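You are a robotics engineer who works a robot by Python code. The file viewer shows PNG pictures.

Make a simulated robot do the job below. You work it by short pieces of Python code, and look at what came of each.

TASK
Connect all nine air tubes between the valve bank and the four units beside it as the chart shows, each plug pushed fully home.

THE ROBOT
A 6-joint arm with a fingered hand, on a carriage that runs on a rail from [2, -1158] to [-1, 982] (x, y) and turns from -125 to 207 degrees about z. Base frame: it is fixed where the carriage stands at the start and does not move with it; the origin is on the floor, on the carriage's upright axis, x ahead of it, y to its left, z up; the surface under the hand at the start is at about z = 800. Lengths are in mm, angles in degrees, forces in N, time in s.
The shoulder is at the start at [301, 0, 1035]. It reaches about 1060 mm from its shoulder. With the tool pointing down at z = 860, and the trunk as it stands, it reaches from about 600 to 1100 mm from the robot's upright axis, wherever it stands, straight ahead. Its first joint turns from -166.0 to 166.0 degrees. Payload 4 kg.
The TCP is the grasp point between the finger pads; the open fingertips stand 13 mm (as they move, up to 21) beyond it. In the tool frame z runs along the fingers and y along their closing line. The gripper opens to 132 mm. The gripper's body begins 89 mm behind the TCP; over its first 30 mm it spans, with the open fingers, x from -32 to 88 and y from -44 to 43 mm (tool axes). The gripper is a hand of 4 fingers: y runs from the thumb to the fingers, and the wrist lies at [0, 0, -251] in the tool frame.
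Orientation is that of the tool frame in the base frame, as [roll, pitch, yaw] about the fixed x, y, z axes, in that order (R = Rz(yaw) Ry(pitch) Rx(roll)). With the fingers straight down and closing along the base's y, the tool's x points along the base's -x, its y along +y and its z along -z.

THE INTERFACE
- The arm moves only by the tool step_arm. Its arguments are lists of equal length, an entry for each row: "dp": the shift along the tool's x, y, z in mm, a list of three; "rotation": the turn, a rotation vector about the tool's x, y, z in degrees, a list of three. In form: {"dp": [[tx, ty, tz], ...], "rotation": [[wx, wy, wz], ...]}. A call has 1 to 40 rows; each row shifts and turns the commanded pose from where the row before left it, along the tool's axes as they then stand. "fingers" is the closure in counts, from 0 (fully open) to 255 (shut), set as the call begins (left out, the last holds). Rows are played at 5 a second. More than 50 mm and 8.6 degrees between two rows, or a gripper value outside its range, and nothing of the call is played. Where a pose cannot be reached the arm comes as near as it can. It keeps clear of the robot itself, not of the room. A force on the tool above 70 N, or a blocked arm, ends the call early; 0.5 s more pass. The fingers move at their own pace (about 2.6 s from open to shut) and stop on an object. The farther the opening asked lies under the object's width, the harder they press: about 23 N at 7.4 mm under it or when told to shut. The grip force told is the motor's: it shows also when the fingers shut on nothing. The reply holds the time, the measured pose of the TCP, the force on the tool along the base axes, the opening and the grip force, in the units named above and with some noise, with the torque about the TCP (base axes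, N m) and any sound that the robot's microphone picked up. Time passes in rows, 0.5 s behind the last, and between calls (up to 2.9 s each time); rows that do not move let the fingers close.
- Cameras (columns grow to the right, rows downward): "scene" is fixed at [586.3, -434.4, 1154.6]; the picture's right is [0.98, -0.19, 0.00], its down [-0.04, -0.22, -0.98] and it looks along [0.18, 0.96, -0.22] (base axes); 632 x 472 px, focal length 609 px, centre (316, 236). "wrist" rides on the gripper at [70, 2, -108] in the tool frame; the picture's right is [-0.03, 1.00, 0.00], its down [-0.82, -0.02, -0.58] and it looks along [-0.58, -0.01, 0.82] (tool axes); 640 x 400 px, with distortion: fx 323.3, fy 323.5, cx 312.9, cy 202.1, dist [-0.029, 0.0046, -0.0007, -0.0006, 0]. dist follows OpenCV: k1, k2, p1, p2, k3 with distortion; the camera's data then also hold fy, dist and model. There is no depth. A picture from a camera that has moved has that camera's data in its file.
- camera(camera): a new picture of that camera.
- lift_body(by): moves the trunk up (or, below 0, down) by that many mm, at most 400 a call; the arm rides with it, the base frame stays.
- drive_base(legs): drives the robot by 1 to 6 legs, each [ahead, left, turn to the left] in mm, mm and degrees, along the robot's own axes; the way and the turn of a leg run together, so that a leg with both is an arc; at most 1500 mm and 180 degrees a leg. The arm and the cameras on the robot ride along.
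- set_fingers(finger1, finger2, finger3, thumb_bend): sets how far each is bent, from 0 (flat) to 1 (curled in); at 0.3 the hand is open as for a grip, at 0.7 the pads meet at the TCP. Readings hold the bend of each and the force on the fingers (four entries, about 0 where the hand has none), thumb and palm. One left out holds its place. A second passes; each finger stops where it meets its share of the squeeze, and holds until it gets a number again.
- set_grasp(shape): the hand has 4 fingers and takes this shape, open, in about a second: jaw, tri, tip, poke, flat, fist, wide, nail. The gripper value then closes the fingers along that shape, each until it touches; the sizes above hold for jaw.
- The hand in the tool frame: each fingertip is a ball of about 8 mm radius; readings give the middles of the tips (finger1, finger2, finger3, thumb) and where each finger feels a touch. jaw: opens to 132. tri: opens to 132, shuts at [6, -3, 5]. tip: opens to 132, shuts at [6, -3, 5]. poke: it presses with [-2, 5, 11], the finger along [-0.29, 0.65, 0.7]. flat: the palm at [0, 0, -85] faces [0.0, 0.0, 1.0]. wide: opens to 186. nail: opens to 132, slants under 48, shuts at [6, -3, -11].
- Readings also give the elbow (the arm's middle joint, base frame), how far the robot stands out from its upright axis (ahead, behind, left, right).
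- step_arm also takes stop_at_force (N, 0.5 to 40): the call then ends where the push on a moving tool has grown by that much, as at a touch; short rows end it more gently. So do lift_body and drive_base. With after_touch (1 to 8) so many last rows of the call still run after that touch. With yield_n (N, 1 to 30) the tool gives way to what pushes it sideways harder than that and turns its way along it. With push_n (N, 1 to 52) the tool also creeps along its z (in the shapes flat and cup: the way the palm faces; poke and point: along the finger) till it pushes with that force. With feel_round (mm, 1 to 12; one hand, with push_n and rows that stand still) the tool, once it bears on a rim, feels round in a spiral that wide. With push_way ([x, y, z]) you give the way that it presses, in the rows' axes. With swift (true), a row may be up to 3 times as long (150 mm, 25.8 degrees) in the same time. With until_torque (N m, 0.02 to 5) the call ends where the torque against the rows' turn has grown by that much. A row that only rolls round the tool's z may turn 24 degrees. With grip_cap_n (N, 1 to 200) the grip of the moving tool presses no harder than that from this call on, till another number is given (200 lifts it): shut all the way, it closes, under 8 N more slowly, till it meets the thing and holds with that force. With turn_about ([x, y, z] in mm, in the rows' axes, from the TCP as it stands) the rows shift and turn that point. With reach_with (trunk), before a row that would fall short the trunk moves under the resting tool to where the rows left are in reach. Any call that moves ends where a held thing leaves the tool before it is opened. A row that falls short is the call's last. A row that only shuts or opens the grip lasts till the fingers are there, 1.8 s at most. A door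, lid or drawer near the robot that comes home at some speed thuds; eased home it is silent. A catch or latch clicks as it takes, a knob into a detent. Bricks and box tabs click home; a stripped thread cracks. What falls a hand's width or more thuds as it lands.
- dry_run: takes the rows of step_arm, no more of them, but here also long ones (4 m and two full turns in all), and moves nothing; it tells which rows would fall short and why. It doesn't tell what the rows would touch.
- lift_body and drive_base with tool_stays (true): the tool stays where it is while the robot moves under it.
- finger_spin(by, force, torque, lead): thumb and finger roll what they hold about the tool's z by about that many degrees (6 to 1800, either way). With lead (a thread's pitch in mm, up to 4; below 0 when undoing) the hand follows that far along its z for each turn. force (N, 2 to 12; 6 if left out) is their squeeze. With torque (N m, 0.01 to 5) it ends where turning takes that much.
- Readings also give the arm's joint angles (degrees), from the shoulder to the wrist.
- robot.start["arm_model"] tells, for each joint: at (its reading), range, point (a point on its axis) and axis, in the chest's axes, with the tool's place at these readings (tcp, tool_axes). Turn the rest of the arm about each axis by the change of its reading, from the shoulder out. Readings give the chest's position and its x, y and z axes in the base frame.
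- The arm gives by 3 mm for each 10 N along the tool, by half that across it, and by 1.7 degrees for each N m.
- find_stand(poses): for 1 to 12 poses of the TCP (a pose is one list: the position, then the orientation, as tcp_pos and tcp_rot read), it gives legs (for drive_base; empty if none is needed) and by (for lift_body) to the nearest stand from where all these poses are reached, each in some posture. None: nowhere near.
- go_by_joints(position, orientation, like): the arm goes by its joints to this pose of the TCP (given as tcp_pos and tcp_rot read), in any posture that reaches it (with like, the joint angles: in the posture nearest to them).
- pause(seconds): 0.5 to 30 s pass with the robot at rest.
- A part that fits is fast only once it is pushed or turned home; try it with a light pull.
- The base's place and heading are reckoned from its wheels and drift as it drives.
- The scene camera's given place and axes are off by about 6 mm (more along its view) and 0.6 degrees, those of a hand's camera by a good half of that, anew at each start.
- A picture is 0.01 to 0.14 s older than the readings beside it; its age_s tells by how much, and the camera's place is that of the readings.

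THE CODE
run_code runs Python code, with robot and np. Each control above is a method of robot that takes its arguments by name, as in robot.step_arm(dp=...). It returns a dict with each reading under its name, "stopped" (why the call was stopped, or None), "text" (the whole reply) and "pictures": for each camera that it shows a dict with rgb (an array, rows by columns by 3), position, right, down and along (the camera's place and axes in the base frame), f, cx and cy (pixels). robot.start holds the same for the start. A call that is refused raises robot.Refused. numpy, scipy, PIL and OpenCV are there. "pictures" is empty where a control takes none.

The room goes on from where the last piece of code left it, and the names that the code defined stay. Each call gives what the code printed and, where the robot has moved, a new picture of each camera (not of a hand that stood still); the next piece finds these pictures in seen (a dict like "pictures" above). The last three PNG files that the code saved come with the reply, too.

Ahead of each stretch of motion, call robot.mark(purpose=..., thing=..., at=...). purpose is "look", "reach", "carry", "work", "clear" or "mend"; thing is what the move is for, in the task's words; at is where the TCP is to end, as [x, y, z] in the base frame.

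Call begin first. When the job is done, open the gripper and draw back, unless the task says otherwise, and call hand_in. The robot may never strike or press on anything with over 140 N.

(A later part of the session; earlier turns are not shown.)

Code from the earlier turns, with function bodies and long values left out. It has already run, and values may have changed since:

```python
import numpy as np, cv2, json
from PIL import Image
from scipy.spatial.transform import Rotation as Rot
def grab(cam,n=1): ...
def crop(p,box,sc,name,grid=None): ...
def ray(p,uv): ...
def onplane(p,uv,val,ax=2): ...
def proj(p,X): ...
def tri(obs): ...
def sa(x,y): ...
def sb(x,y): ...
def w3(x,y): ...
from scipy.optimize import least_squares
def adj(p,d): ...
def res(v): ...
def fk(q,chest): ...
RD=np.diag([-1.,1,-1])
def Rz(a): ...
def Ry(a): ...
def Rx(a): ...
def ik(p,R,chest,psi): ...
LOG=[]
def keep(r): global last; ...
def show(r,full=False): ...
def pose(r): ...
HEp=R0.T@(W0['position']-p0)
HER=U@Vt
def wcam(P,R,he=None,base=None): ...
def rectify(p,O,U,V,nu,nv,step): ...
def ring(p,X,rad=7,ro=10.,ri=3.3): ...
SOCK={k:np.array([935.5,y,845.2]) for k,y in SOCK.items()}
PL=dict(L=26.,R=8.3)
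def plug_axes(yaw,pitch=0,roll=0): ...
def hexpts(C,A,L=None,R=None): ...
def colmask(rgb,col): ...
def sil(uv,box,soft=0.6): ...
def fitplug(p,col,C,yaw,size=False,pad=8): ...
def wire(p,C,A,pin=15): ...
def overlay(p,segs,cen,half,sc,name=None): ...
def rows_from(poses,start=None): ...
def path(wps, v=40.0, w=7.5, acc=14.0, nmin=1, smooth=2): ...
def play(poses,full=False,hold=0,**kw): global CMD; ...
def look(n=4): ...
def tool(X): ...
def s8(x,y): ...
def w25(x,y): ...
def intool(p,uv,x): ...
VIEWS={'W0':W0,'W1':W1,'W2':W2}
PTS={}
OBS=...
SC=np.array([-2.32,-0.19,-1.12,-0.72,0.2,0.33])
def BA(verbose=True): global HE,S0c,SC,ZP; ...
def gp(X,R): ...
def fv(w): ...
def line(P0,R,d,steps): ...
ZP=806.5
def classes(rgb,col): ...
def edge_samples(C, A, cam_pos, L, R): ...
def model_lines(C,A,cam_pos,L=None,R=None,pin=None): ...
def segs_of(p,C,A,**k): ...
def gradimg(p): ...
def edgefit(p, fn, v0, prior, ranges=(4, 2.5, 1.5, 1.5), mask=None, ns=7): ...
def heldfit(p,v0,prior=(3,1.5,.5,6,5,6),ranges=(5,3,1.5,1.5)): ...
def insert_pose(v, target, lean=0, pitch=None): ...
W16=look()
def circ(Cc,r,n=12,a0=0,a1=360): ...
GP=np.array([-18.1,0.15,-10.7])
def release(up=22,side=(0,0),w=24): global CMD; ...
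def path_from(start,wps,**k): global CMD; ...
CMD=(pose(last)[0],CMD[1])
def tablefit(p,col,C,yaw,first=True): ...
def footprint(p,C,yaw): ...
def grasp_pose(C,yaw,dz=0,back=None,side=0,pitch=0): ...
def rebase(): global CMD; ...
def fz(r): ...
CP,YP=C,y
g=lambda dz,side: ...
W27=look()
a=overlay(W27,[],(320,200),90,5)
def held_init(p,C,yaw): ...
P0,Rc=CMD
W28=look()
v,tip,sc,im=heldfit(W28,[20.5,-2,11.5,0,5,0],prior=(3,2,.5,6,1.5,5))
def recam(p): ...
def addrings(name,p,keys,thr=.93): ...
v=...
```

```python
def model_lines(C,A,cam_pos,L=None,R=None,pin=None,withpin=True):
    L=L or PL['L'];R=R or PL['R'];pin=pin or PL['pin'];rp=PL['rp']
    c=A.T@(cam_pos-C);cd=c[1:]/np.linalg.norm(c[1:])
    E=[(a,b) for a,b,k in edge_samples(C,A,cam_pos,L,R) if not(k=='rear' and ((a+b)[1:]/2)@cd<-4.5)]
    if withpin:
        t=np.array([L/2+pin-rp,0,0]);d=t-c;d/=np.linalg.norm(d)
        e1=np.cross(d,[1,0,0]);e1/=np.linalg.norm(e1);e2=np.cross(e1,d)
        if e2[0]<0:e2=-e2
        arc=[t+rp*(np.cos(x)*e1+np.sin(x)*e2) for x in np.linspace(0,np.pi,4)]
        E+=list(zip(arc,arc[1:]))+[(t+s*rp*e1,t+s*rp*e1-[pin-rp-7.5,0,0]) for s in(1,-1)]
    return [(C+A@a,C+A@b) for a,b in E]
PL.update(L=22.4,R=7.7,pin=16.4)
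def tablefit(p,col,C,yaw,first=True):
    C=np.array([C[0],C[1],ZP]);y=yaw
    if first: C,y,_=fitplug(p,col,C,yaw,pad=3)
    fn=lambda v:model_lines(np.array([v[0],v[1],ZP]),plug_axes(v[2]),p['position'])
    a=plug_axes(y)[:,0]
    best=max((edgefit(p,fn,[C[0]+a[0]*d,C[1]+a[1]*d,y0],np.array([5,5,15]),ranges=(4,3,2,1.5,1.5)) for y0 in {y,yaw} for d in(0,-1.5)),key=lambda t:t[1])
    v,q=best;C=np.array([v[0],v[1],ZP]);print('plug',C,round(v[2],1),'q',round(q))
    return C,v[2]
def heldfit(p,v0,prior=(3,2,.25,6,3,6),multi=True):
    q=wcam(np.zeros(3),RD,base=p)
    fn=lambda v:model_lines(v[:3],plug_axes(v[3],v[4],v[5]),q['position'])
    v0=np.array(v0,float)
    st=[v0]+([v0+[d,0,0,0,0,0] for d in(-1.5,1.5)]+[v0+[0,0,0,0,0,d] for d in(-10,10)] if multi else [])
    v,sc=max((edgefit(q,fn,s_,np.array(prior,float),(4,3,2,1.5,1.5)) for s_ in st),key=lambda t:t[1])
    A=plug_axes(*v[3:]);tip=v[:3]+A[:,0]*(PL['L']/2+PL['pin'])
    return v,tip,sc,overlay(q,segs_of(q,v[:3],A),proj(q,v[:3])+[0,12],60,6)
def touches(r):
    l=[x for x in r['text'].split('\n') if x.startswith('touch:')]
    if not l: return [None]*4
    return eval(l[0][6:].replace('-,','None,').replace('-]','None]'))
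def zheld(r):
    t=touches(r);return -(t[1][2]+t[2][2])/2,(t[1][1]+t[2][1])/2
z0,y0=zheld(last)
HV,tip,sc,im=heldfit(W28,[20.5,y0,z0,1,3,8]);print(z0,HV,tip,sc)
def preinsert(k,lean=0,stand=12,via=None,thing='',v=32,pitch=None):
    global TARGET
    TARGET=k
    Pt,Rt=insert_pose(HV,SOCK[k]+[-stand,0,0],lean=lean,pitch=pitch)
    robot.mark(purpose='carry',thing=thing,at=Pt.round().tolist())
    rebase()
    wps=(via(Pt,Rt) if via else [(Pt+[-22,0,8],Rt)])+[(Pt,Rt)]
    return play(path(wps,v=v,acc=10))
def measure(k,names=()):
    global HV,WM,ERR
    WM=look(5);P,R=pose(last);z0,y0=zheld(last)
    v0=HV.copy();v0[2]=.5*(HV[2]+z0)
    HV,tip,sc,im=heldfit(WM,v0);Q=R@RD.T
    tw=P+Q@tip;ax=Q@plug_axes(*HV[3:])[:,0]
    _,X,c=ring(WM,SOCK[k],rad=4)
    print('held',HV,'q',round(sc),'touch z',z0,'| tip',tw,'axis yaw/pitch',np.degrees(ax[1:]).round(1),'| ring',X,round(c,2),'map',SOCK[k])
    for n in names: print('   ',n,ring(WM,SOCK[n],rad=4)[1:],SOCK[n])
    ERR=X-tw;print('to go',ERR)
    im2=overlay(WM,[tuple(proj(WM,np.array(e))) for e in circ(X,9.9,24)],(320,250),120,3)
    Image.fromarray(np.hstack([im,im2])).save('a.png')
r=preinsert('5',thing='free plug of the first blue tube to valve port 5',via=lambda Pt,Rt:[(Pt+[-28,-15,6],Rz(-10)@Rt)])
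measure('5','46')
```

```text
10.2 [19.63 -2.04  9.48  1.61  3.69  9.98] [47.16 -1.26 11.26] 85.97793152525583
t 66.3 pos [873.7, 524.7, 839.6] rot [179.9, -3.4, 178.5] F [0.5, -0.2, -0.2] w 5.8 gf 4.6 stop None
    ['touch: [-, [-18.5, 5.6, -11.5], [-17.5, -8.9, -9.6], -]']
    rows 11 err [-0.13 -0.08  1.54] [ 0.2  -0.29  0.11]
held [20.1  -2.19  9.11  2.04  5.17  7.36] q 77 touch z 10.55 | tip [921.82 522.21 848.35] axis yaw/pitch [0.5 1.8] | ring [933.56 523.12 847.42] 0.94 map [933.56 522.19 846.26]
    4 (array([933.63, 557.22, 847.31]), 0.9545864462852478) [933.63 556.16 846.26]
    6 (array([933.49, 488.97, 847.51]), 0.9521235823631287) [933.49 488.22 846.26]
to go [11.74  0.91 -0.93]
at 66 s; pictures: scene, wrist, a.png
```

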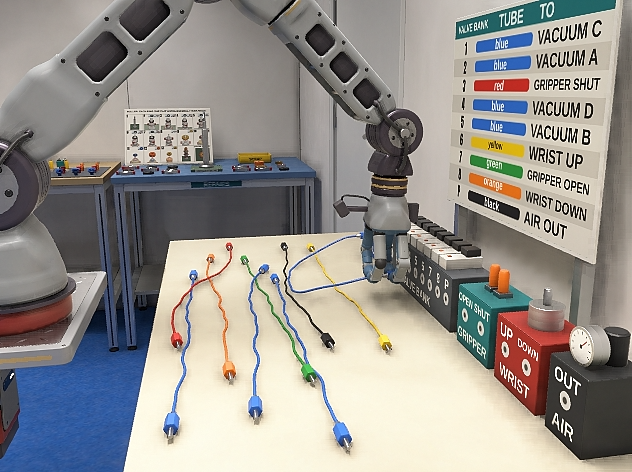

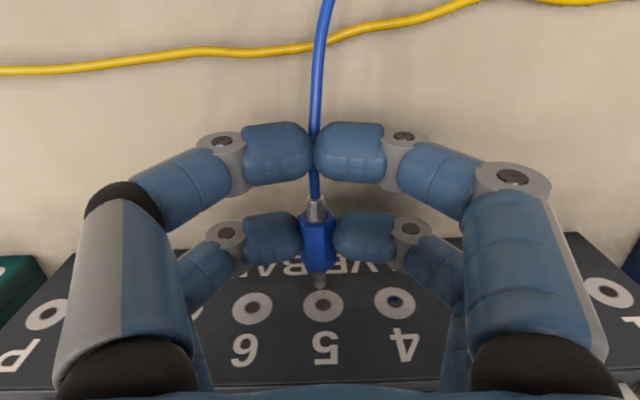

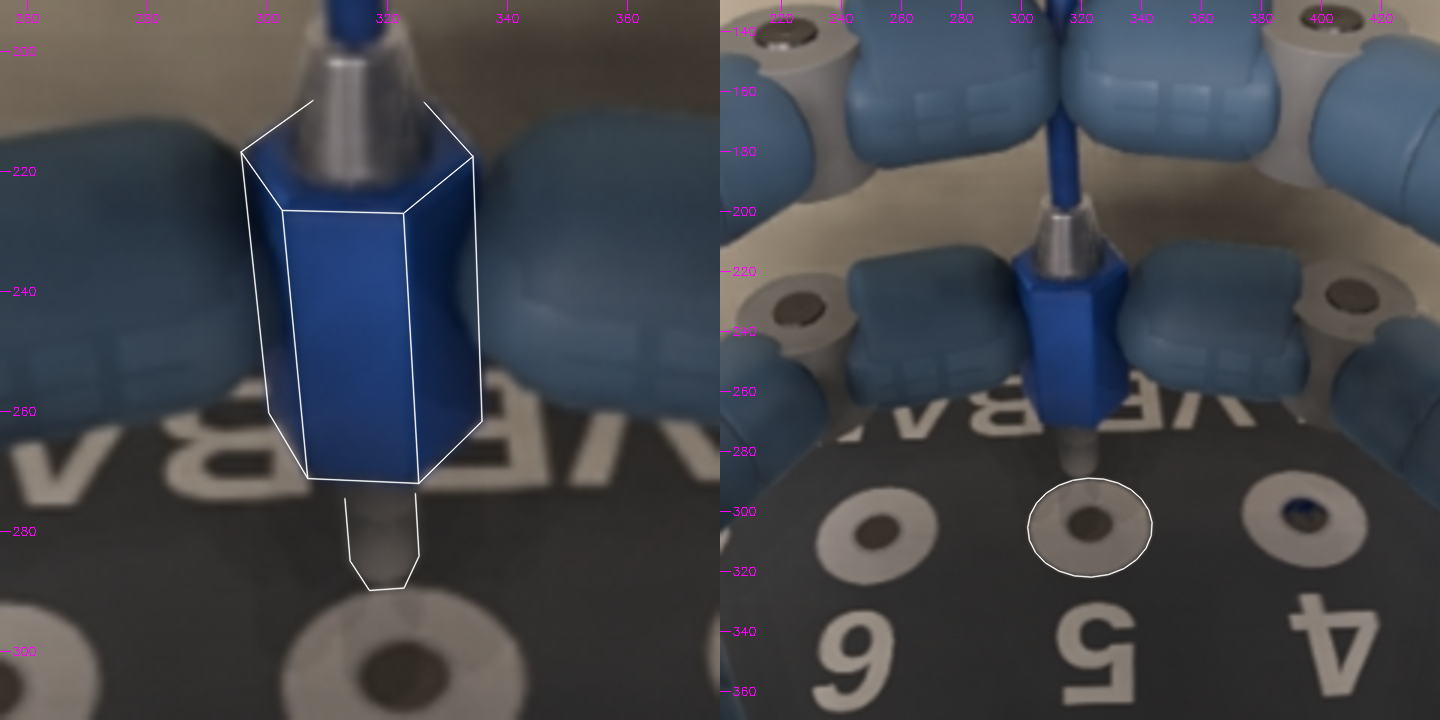

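```python
def engage(k,dz=0.,depth=7.,stop=6.):
    global PIN0
    rebase();P0,Rc=CMD;e=ERR+[0,0,dz];PIN0=P0[0]+e[0]
    robot.mark(purpose='work',thing='push the plug into socket '+k,at=(P0+e+[16,0,0]).round().tolist())
    lat=np.array([0,e[1],e[2]])
    ps=[(P0+lat*.7+[e[0]*.33,0,0],Rc),(P0+lat+[e[0]*.66,0,0],Rc),(P0+lat+[e[0]-1,0,0],Rc)]
    n=int(np.ceil((depth+2)/1.8));ps+=[(P0+lat+[e[0]-1+(depth+2)*(i+1)/n,0,0],Rc) for i in range(n)]
    r=play(ps,True,stop_at_force=stop,hold=1)
    print('depth',round(r['tcp_pos'][0]-PIN0,1))
    global WE
    WE=look(3);crop(WE,(250,190,390,340),6,'a.png',20)
    return r
r=engage('5',dz=-.3)
```

```text
t 68.2 pos [885.2, 525.6, 836.8] rot [179.9, -3.3, 178.4] F [-3.1, -0.6, 1.0] w 5.6 gf 4.9 stop stopped in row 7: the force on the tool changed by as much as was asked; the commanded pose now lies on the row's line, as far along as the tool got
    ['touch: [-, [-19.2, 5.9, -11.4], [-17.8, -9.1, -10.1], -]', "stopped in row 7: the force on the tool changed by as much as was asked; the commanded pose now lies on the row's line, as far along as the tool got"]
   bend [0.76, 0.73, 0.72, 0.59] ff [0.0, 2.8, 2.9, 0.1, 0.0, 0.1] tips [[17.8, 5.3, -9.2], [-18.3, 11.2, -12.1], [-18.6, -15.6, -12.0], [18.5, -9.9, -11.0]] q [-4.2, 41.3, 0.0, 94.1, 0.6, 47.9, -84.4] M [0.01, -0.04, 0.02]
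    rows 9 err [-8.24 -0.01 -1.57] [ 0.19 -0.39  0.01]
depth -0.2
at 68 s; pictures: scene, wrist, a.png
```

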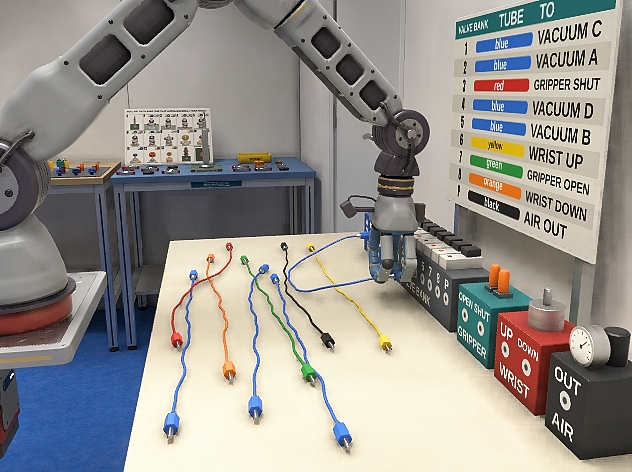

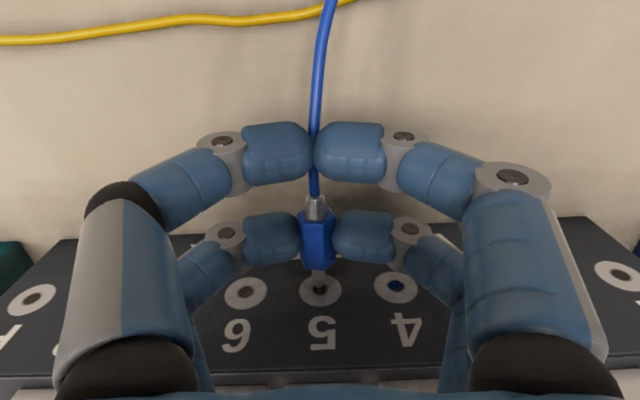

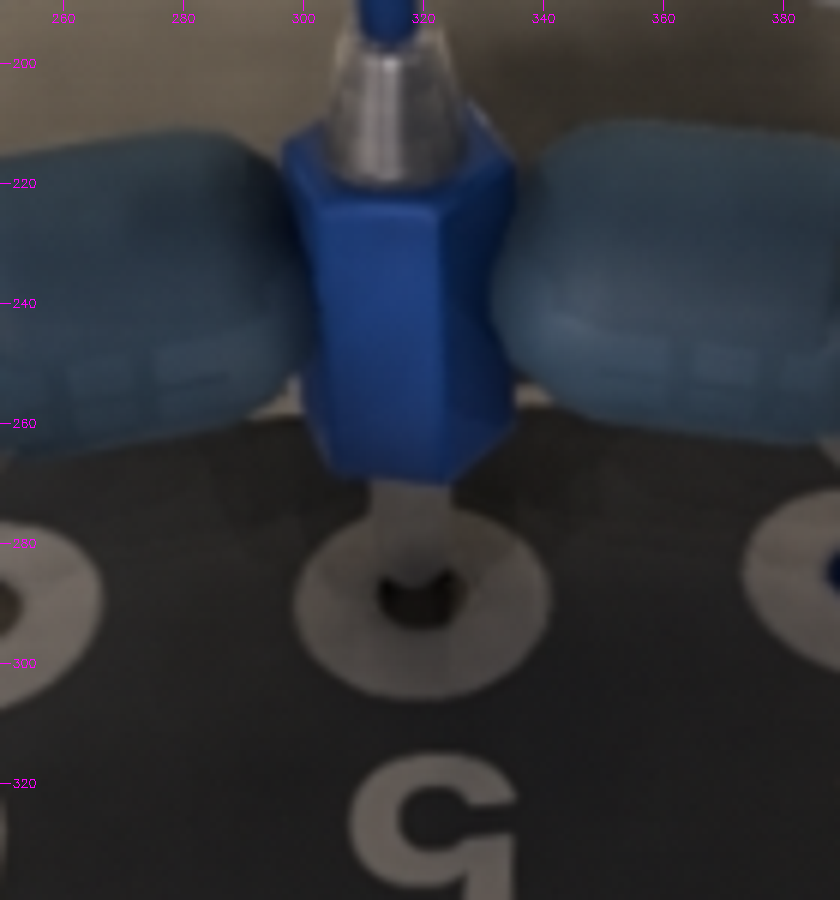

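```python
def rep_pose(p):
    M=np.stack([p['rep'][k] for k in('right','down','along')],1);R=M@HER.T;return np.array(p['rep']['position'])-R@HEp,R
for nm in ['W2','W3','W4','W5','W6','W7','W8','W9','W10','W11','W12','W13','W14','W15','W16','W17','W18','W19','W20','W21','W22','W23','W24','W25','W26','W27','W28','WM','WE']:
    p=globals()[nm];P,R=rep_pose(p);print(nm,p['PR'][0],P-p['PR'][0],np.degrees(Rot.from_matrix(R@p['PR'][1].T).as_rotvec()))
print(ring(WE,SOCK['5'],rad=4),ring(WE,SOCK['4'],rad=4),ring(WE,SOCK['6'],rad=4))
v,tip,sc,im=heldfit(WE,HV);P,R=WE['PR'];print(v,P+R@RD.T@tip)
Image.fromarray(im).save('a.png')
```

```text
W2 [865.9 743.5 924.5] [-1.04 -0.54  1.23] [-0.04  0.1   0.02]
W3 [881.  744.  831.6] [ 0.04 -1.65 -1.42] [ 0.05  0.06 -0.25]
W4 [872.9 743.7 813.5] [-1.16  1.57 -0.4 ] [ 0.04  0.27 -0.11]
W5 [867.5 745.9 839.9] [-1.33  0.04  0.55] [-0.09  0.2  -0.01]
W6 [866.8 746.4 818. ] [-1.47  0.84 -0.38] [-0.03  0.06 -0.02]
W7 [870.8 744.6 813.7] [-1.32 -1.32  0.37] [0.19 0.17 0.06]
W8 [868.5 744.9 825.3] [-0.74 -0.02 -1.21] [0.07 0.17 0.15]
W9 [842.5 744.3 860.7] [-1.32  0.86 -1.71] [0.06 0.15 0.08]
W10 [865.6 745.8 809.9] [-0.88  0.17 -0.7 ] [-0.    0.25 -0.14]
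W11 [859.7 746.2 797.1] [-2.13  0.95 -1.09] [0.04 0.3  0.09]
W12 [860.  746.3 797.1] [-2.21  0.98 -1.07] [-0.15  0.21 -0.03]
W13 [859.7 746.3 796.8] [-2.25  0.95 -1.08] [-0.13  0.18 -0.03]
W14 [859.9 746.4 812. ] [-2.29  0.11  0.06] [-0.05  0.02  0.  ]
W15 [713.1 824.6 999.2] [ 0.67  0.61 -0.94] [ 0.14  0.01 -0.11]
W16 [876.  809.9 835.9] [-1.61 -0.64  1.07] [0.11 0.05 0.15]
W17 [890.  810.2 836.6] [ 1.3   1.16 -1.05] [ 0.21 -0.01 -0.15]
W18 [892.4 809.8 835.8] [-0.39 -0.39 -0.37] [ 0.14  0.09 -0.15]
W19 [895.1 809.5 836.1] [-0.92 -0.2  -1.13] [ 0.28 -0.05 -0.15]
W20 [895.8 810.1 835.5] [-0.61 -0.27  1.32] [ 0.22 -0.06 -0.11]
W21 [905.7 810.  837.1] [ 0.51 -0.23 -1.53] [ 0.08 -0.01  0.07]
W22 [902.9 810.3 837.3] [-0.13 -0.71  0.68] [ 0.13  0.06 -0.03]
W23 [901.2 810.  839.1] [ 0.47 -0.5  -0.59] [ 0.18 -0.05 -0.01]
W24 [891.8 810.4 861.7] [0.09 0.35 0.79] [ 0.03  0.05 -0.02]
W25 [832.7 421.1 835.2] [-1.51 -0.94 -1.81] [-0.09  0.08 -0.06]
W26 [841.7 424.9 798.2] [-1.73 -0.26 -1.22] [ 0.13 -0.07  0.  ]
W27 [841.5 425.3 798.1] [-1.75 -0.33 -1.15] [ 0.05 -0.06 -0.03]
W28 [840.7 430.9 826. ] [ 0.93 -1.67 -1.85] [ 0.11 -0.17  0.02]
WM [873.7 524.7 839.6] [ 0.39 -1.04 -1.55] [ 0.05  0.04 -0.05]
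WE [885.2 525.6 836.8] [ 1.05  0.22 -0.5 ] [ 0.19  0.01 -0.06]
(array([319.69, 289.06]), array([933.56, 522.92, 845.57]), 0.8416787981987) (array([395.37, 285.7 ]), array([933.63, 557.37, 845.42]), 0.9096824526786804) (array([245.16, 291.81]), array([933.49, 488.65, 845.56]), 0.959049642086029)
[18.1  -2.48 10.43  1.59  2.54  7.76] [931.4  522.57 845.81]
at 68 s; pictures: a.png
```

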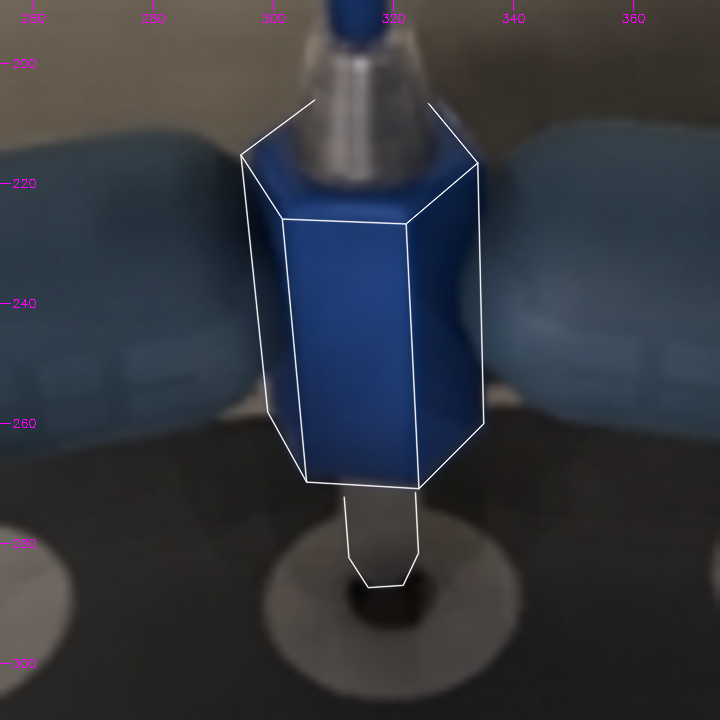

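```python
def ring2(p,X,rad=4):
    # outer-edge + hole fit of one ring on the plane x=X[0]; returns pixel of its centre and a score
    uv,Y,c=ring(p,X,rad=rad);return uv,c
def sockfit(p,k,names,thr=.9,sig0=1.0):
    # shift of the socket row that explains the rings seen (depth from their spacing)
    p=recam(p);ob=[]
    for n in [k]+list(names):
        uv,c=ring2(p,SOCK[n])
        if c>thr or(n==k and c>.8): ob.append((n,uv,c))
    def r(d): return np.concatenate([(proj(p,SOCK[n]+d[:3]+np.cross(np.radians(d[3:]),SOCK[n]-SOCK[k]))-uv)/.15 for n,uv,c in ob]+[d[:3]/sig0,d[3:]/.25])
    o=least_squares(r,np.zeros(6))
    return SOCK[k]+o.x[:3],[(n,round(c,2)) for n,_,c in ob],o.x[:3]
def heldfix(p,v0,z,pp=2.):
    q=wcam(np.zeros(3),RD,base=p)
    fn=lambda v:model_lines(np.array([v[0],v[1],z+(v[0]-18.1)*np.tan(np.radians(v[3]))]),plug_axes(v[2],v[3],v[4]),q['position'])
    s0=np.array([v0[0],v0[1],v0[3],v0[4],v0[5]],float)
    st=[s0+[d,0,0,0,e] for d,e in((0,0),(-1.5,0),(1.5,0),(0,-10),(0,10))]
    u,sc=max((edgefit(q,fn,s_,np.array([4,3,6,pp,8]),(4,3,2,1.5,1.5)) for s_ in st),key=lambda t:t[1])
    v=np.array([u[0],u[1],z+(u[0]-18.1)*np.tan(np.radians(u[3])),u[2],u[3],u[4]])
    A=plug_axes(*v[3:]);tip=v[:3]+A[:,0]*(PL['L']/2+PL['pin'])
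    return v,tip,sc,overlay(q,segs_of(q,v[:3],A),proj(q,v[:3])+[0,12],60,6)
ims=[]
for nm,k,nb,v0 in [('W13',None,'',[20,0,10,1,0,0]),('W14',None,'',[20,0,10,1,0,0]),('W16','B','AC',[20,0,10,1,0,0]),('W17','B','AC',[20,0,10,1,0,0]),('W27',None,'',[20,-2,10,1,5,3]),('W28',None,'',[20,-2,10,1,5,8]),('WM','5','46',[20,-2,10,1,5,8]),('WE','5','46',[19,-2,10,1,5,8])]:
    p=globals()[nm];v,tip,sc,im=heldfix(p,v0,10.);P,R=p['PR'];tw=P+R@RD.T@tip
    print(nm,v,round(sc),'tip',tip,end=' ')
    if k:
        X,ob,d=sockfit(p,k,nb,.85);print('togo',X-tw,ob,d,end='')
    print()
    if nm in('W13','W16','W27','W28','WM','WE'): ims.append(im)
Image.fromarray(np.vstack([np.hstack(ims[:3]),np.hstack(ims[3:])])).save('a.png')
```

```text
W13 [19.81  0.15 10.01  0.87  0.2   1.48] 75 tip [47.4   0.57 10.1 ] 
W14 [19.67  0.09 10.    1.5  -0.11  1.07] 96 tip [47.26  0.82  9.94] 
W16 [19.69 -0.01 10.    2.04 -0.05 -0.74] 74 tip [47.27  0.98  9.97] togo [10.97 -0.22  0.5 ] [('B', 0.94), ('A', 0.97), ('C', 0.97)] [0.02 0.   0.28]
W17 [19.97  0.12 10.02  1.64  0.72 -0.55] 73 tip [47.56  0.91 10.37] togo [-3.66 -0.48 -1.33] [('C', 0.88)] [-0.33  0.22 -0.45]
W27 [19.74 -1.8  10.16  1.68  5.41  6.49] 77 tip [47.21 -0.99 12.76] 
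W28 [19.01 -2.16 10.06  1.97  3.6   8.98] 85 tip [46.54 -1.21 11.79] 
WM [19.17 -2.23 10.09  2.05  4.69  6.84] 81 tip [46.66 -1.25 12.34] togo [12.11  0.9  -1.32] [('5', 0.94), ('4', 0.95), ('6', 0.95)] [-0.49  0.91  1.57]
WE [18.45 -2.49 10.02  1.54  2.79  7.69] 62 tip [46.   -1.75 11.36] togo [0.64 0.46 1.15] [('5', 0.84), ('4', 0.91), ('6', 0.96)] [-1.21  0.8   0.38]
at 68 s; pictures: none, as the robot has not moved
```

```python
def play(poses,full=False,hold=0,quiet=False,**kw):
    global CMD
    start=CMD
    poses=list(poses)+[poses[-1]]*hold
    dp,ro=rows_from(poses)
    r=keep(robot.step_arm(dp=dp,rotation=ro,**kw))
    P,R=pose(r);Pc,Rc=poses[-1]
    if r['stopped']:
        pts=np.array([start[0]]+[p for p,_ in poses]);best=None
        for i in range(len(pts)-1):
            d=pts[i+1]-pts[i];t=np.clip((P-pts[i])@d/(d@d+1e-9),0,1);q=pts[i]+t*d;e=np.linalg.norm(P-q)
            if best is None or e<best[0]: best=(e,q,poses[i][1])
        CMD=(best[1],best[2]) if 'on the row' in r['stopped'] else (P,R)
    elif 'push_n' in kw: CMD=(np.array([Pc[0],Pc[1],P[2]]),Rc)
    elif np.linalg.norm(r['force'])<1.8:
        far=np.linalg.norm(Pc-start[0])>5
        CMD=(Pc+(P-Pc)*(.25 if far else 0),Rc)
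    else: CMD=(Pc,Rc)
    LOG.append(r);show(r,full);print('    rows',len(poses),'err',P-Pc,np.degrees(Rot.from_matrix(R@Rc.T).as_rotvec()))
    return r
def rebase(): pass
def look(n=4):
    p=grab('wrist',n);p['raw']=pose(last);p['rep']={k:p[k] for k in('position','right','down','along')};p['tips']=np.array(last['fingertips'])
    P,R=p['raw'];free=np.linalg.norm(last['force'])<1.8
    p['PR']=((.7*CMD[0]+.15*P+.15*rep_pose(p)[0]) if free else .5*(P+rep_pose(p)[0]),R)
    return wcam(*p['PR'],base=p)
P0,Rc=CMD
robot.mark(purpose='work',thing='push the plug into valve port 5',at=(P0+[8,0.5,1.3]).round().tolist())
d=np.array([0,.5,1.3])
r=play([(P0+[-2,0,0],Rc),(P0+[-2.5,0,0]+d,Rc)]+line(P0+[-2.5,0,0]+d,Rc,[1,0,0],[1,1.2,1.3,1.5,1.5,1.5,1.5,1.5]),True,stop_at_force=8.5,hold=1)
WE=look(3);crop(WE,(250,190,390,340),6,'a.png',20)
```

```text
t 70.7 pos [893.9, 525.9, 839.8] rot [179.9, -3.3, 178.5] F [-3.4, 0.0, 2.6] w 5.6 gf 5.1 stop None
    ['touch: [-, [-18.9, 5.6, -10.7], [-17.9, -8.8, -9.8], -]']
   bend [0.76, 0.73, 0.72, 0.59] ff [0.0, 3.5, 2.8, 0.1, 0.0, 0.0] tips [[17.8, 5.3, -9.2], [-18.3, 11.2, -12.1], [-18.6, -15.6, -12.0], [18.5, -9.9, -11.0]] q [-4.1, 41.9, 0.0, 92.3, 0.6, 49.1, -84.5] M [-0.03, -0.1, 0.0]
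    rows 11 err [ 0.2 -0.2  1.7] [ 0.19 -0.39  0.11]
at 71 s; pictures: scene, wrist, a.png
```

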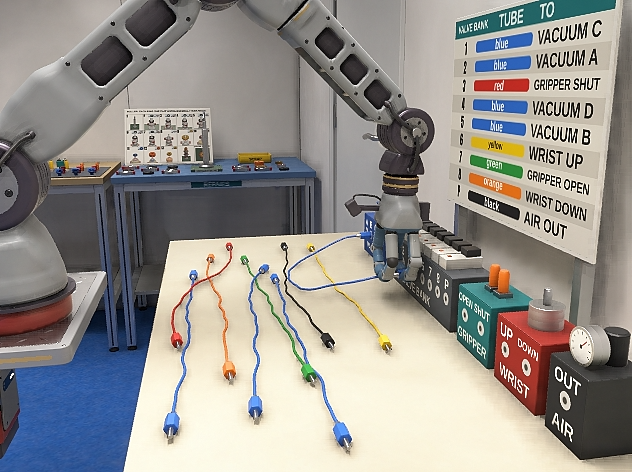

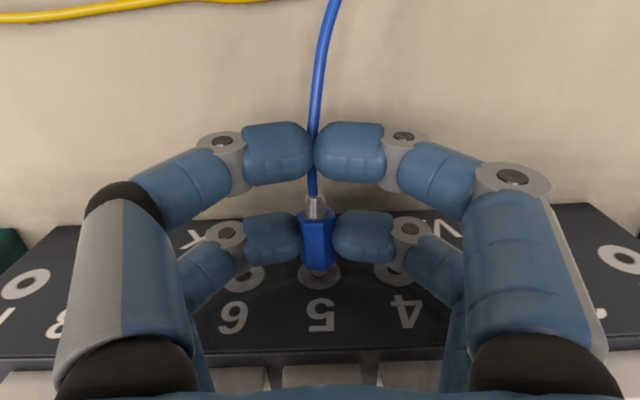

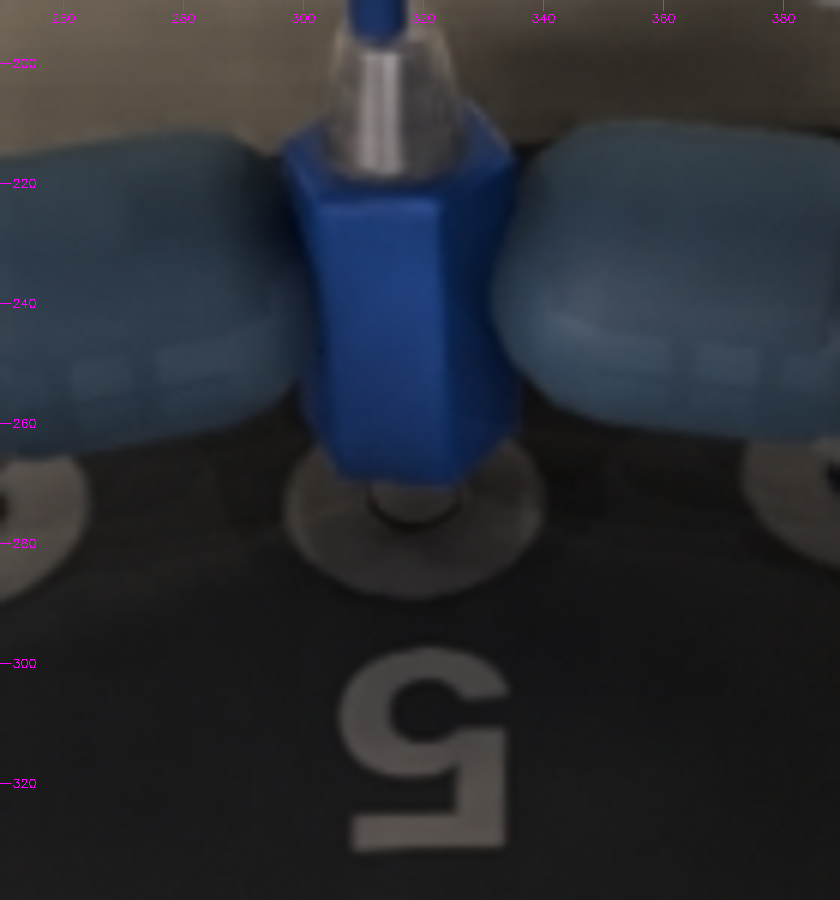

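```python
P0,Rc=CMD
G0=P0+Rc@GP
Rn=Rz(-1.5)@RD
robot.mark(purpose='work',thing='push the plug home in valve port 5',at=(P0+[5,0,0]).round().tolist())
ps=[(P0+[-1,0,0],Rc),gp(G0+[-4,0,-.3],Rot.from_rotvec(.5*Rot.from_matrix(Rn@Rc.T).as_rotvec()).as_matrix()@Rc),gp(G0+[-6.5,-1.5,-1.],Rn)]
r=play(ps,True,fingers=fv(21))
WA=look(3);a=crop(WA,(250,190,390,340),6,None,20)
r=play([CMD]*2,True,fingers=255,grip_cap_n=18)
WB=look(3);b=crop(WB,(250,190,390,340),6,None,20)
Image.fromarray(np.hstack([a,b])).save('a.png')
```

```text
t 71.7 pos [888.6, 523.6, 836.1] rot [179.9, 0.2, 178.5] F [0.9, -0.2, -0.2] w 20.9 gf 0.1 stop None
   bend [0.69, 0.69, 0.69, 0.54] ff [0.0, 0.0, 0.0, 0.1, 0.0, 0.0] tips [[17.8, 19.1, -10.8], [-18.2, 18.3, -10.6], [-18.2, -18.6, -11.3], [18.7, -19.0, -10.7]] q [-4.2, 39.9, 0.0, 96.8, 0.1, 43.0, -84.1] M [0.01, 0.03, 0.0]
    rows 3 err [ 0.75 -0.96  0.19] [ 0.09 -0.2   0.  ]
t 73.7 pos [888.6, 523.8, 835.8] rot [179.9, 0.1, 178.5] F [-0.2, 1.0, 0.5] w 0.1 gf 17.7 stop None
    ['mean force: [0.16, -0.1, 0.18]', 'touch: [-, [-18.2, 6.5, -13.0], [-18.1, -8.3, -10.4], -]']
   bend [0.75, 0.73, 0.73, 0.62] ff [0.1, 15.5, 14.8, 0.0, 0.0, 0.1] tips [[18.4, 6.9, -10.1], [-18.5, 12.4, -12.3], [-18.0, -12.8, -11.1], [17.6, -8.3, -9.8]] q [-4.2, 40.0, 0.0, 96.7, 0.1, 43.2, -84.1] M [-0.03, 0.05, 0.01]
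    rows 2 err [ 0.56 -0.52 -0.16] [ 0.1 -0.1  0. ]
at 74 s; pictures: scene, wrist, a.png
```

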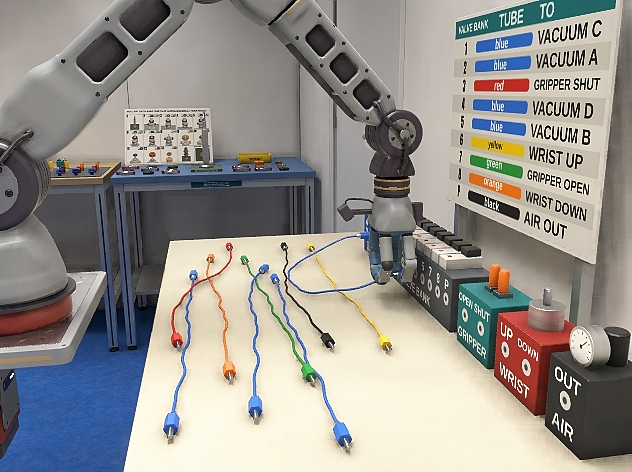

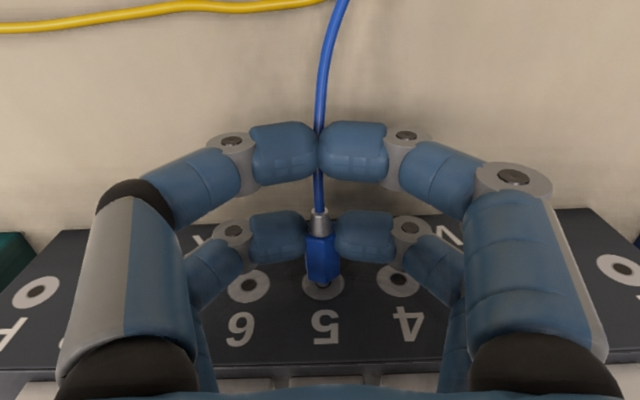

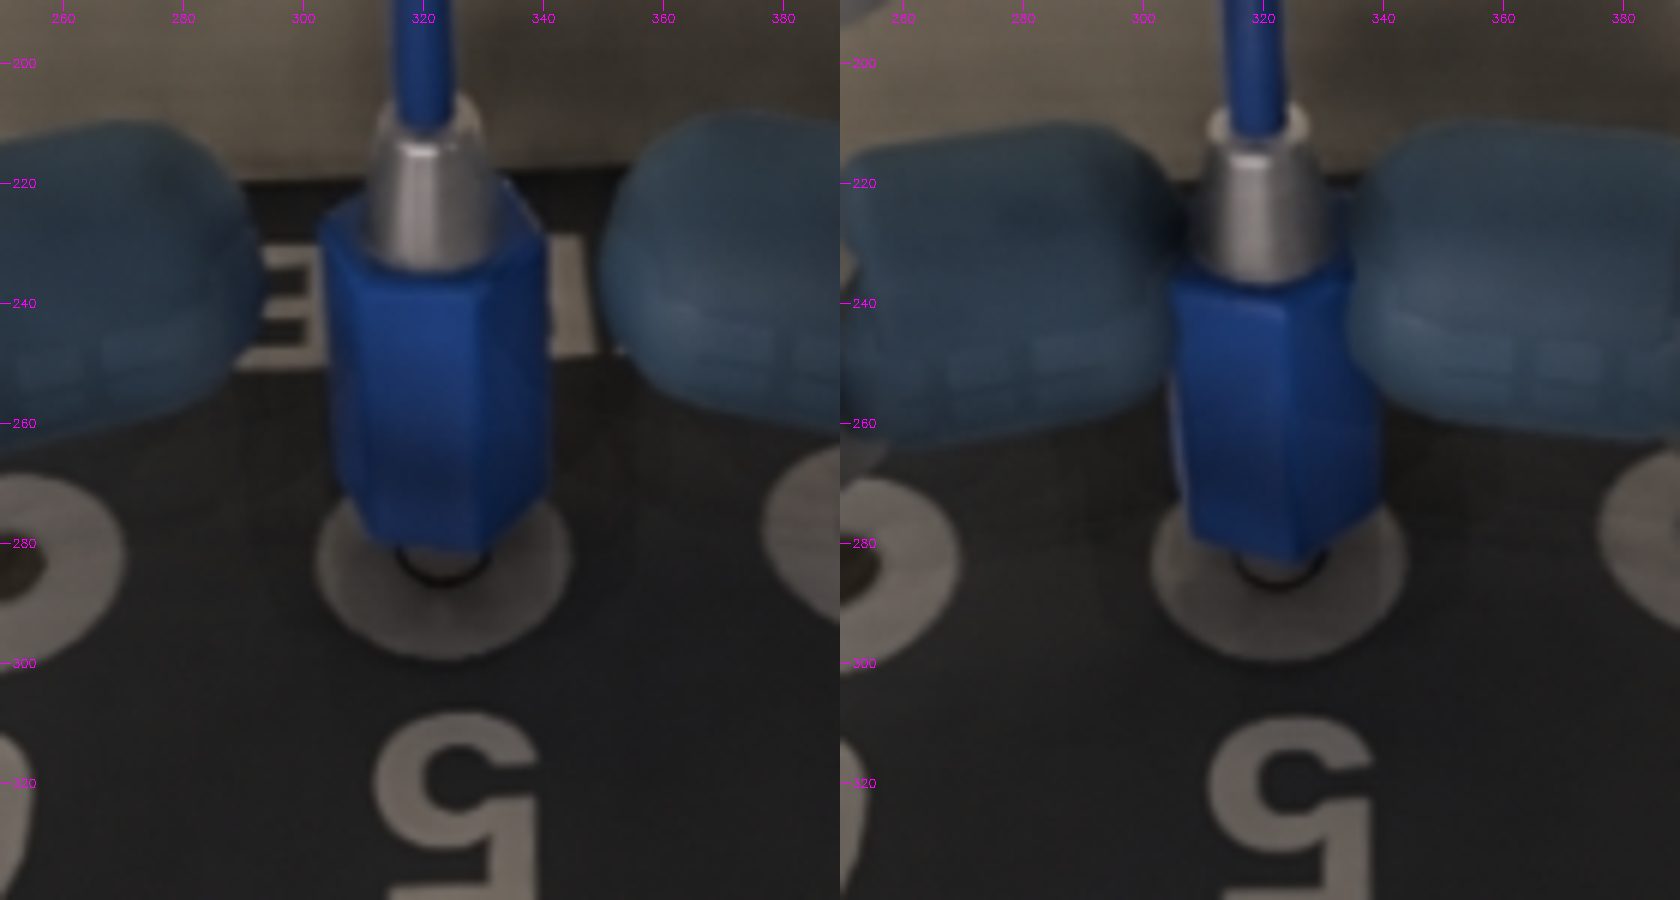

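```python
def heard(r): return [l for l in r['text'].split('\n') if l.startswith('heard')]
P0,Rc=CMD
r=play(line(P0,Rc,[1,0,0],[2,2.5,2.5,2,2,1.5,1.5,1.5]),True,stop_at_force=26,hold=1)
WB=look(3);crop(WB,(250,190,390,340),6,'a.png',20)
```

```text
t 78.3 pos [897.4, 524.3, 834.9] rot [179.9, 0.1, 178.5] F [-20.3, -0.5, 2.8] w 0.0 gf 18.4 stop None
    ['touch: [-, [-18.7, 6.0, -13.1], [-18.1, -7.9, -11.4], -]', 'heard: snap']
   bend [0.75, 0.74, 0.73, 0.62] ff [0.0, 15.9, 17.1, 0.1, 0.1, 0.0] tips [[17.9, 5.4, -10.3], [-18.1, 10.5, -12.9], [-18.0, -12.8, -11.1], [17.6, -8.3, -9.8]] q [-4.2, 41.1, 0.0, 94.7, 0.0, 44.2, -84.0] M [-0.01, -0.27, -0.01]
    rows 9 err [-6.14 -0.02 -1.06] [ 0.1 -0.1  0. ]
at 78 s; pictures: scene, wrist, a.png
```

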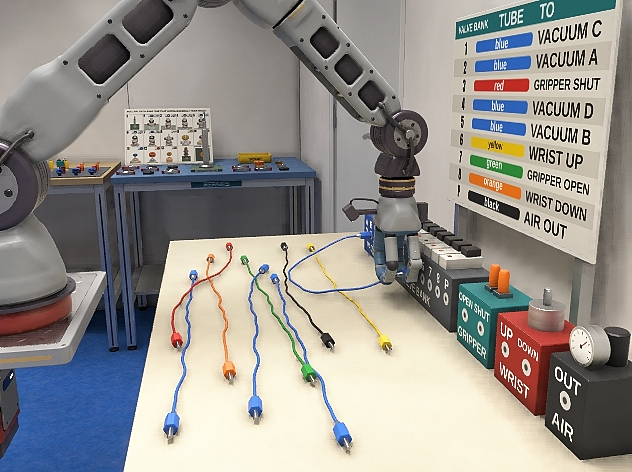

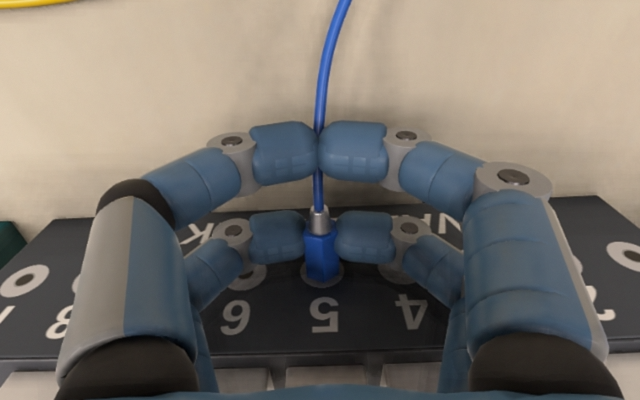

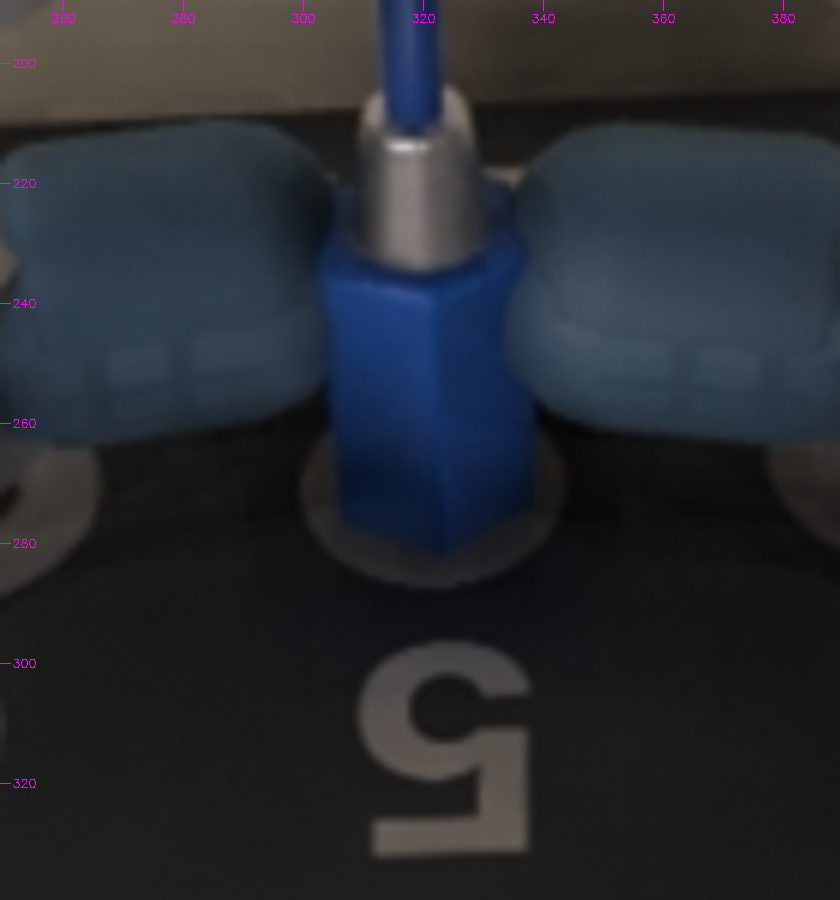

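```python
def pull(k):
    P0,Rc=CMD;f=-last['force'][0];b=f/3.2+1.9
    robot.mark(purpose='work',thing='light pull on the plug in socket '+k,at=(P0-[b,0,0]).round().tolist())
    r=play([(P0-[b*.55,0,0],Rc),(P0-[b,0,0],Rc)],hold=2)
    return r['mean force'][0]
def letgo(w=23,side=0.,up=24):
    P0,Rc=CMD;u=-Rc[:,2];s_=np.array([0,side,0.])
    ps=[(P0+[1.5,0,0],Rc),(P0+[1.5,0,0]+u*1.5,Rc),(P0+u*10+[-1,0,0]+s_*.5,Rc),(P0+u*up+[-7,0,0]+s_,Rc)]
    robot.mark(purpose='clear',thing='the seated plug',at=ps[-1][0].round().tolist())
    r=play(ps,fingers=fv(w))
    global WR
    WR=look(3);return crop(WR,(220,150,420,320),4.5,None,20)
def hover(C,yaw,thing,via=(),dz=40):
    hov=grasp_pose(C,yaw,dz=dz)
    robot.mark(purpose='reach',thing=thing,at=hov[0].round().tolist())
    return play(path(list(via)+[hov]))
def findplug(col,C,yaw):
    global WH,CP,YP
    WH=look(4);CP,YP=tablefit(WH,col,C,yaw)
    return overlay(WH,segs_of(WH,CP,plug_axes(YP))+footprint(WH,CP,YP),(320,160),150,4)
BACK=5.5
f=pull('5');print('pull',f)
if f>2:
    a=letgo();Image.fromarray(a).save('a.png')
    Sx=adj(grab('scene',3),SC);C,y,_=fitplug(Sx,'yellow',onplane(Sx,(385,343),ZP),-88,pad=3);print(C,y)
    hover(C,-86,'near plug of the yellow tube',via=[(np.array([845,450,878.]),Rz(-30)@RD)])
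    Image.fromarray(findplug('yellow',C,-86)).save('b.png')
```

```text
t 79.2 pos [895.0, 524.9, 835.8] rot [179.8, 0.2, 178.4] F [-0.9, -0.1, -0.1] w 0.0 gf 18.2 stop None
    ['mean force: [-2.02, 0.21, 0.12]', 'touch: [-, [-18.6, 6.8, -13.0], [-17.8, -8.0, -10.8], -]']
    rows 4 err [-0.29  0.58 -0.16] [ 0.19 -0.21 -0.1 ]
pull -2.02
at 79 s; pictures: scene, wrist
```

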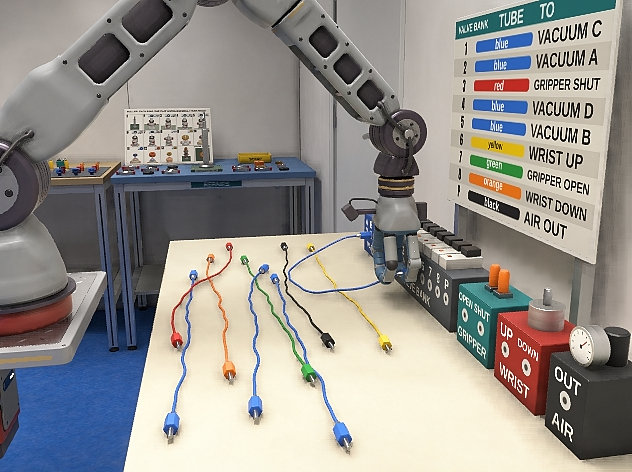

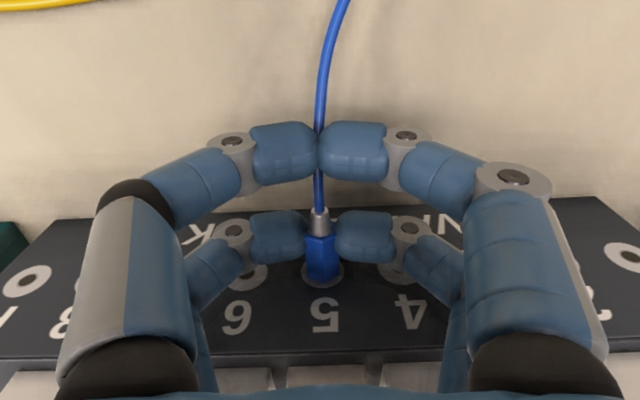

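```python
def pull(k):
    P0,Rc=CMD;f=-last['force'][0];b=f/2.35+2.4
    robot.mark(purpose='work',thing='light pull on the plug in socket '+k,at=(P0-[b,0,0]).round().tolist())
    r=play(([(P0-[b*.6,0,0],Rc)] if b>5 else [])+[(P0-[b,0,0],Rc)],hold=2)
    return r['force'][0]
f=pull('5');print('pull',f)
if f>2:
    a=letgo();Image.fromarray(a).save('a.png')
    Sx=adj(grab('scene',3),SC);C,y,_=fitplug(Sx,'yellow',onplane(Sx,(385,343),ZP),-88,pad=3);print(C,y)
    hover(C,-86,'near plug of the yellow tube',via=[(np.array([845,450,878.]),Rz(-30)@RD)])
    Image.fromarray(findplug('yellow',C,-86)).save('b.png')
```

```text
t 79.9 pos [894.5, 525.1, 836.1] rot [179.8, 0.2, 178.4] F [5.0, -0.4, 0.3] w 0.0 gf 18.3 stop None
    ['mean force: [4.69, -0.77, 0.22]', 'touch: [-, [-19.1, 6.0, -13.4], [-18.3, -8.1, -11.3], -]']
    rows 3 err [2.06 0.63 0.18] [ 0.19 -0.21 -0.1 ]
pull 5.0
t 81.1 pos [886.9, 523.5, 859.4] rot [179.8, 0.2, 178.4] F [0.4, -0.4, -0.5] w 23.3 gf 0.3 stop None
    rows 4 err [ 1.46 -0.97 -0.52] [ 0.19 -0.21 -0.1 ]
[823.72 338.95 806.4 ] -93.73111229487385
t 84.3 pos [823.5, 361.5, 836.7] rot [180.0, -0.3, 94.1] F [0.3, 0.3, 1.0] w 23.3 gf 0.1 stop None
    rows 14 err [ 1.57 -0.98 -0.3 ] [0.3  0.02 0.1 ]
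plug [825.23 339.28 806.4 ] -95.1 q 82
at 84 s; pictures: scene, wrist, a.png, b.png
```

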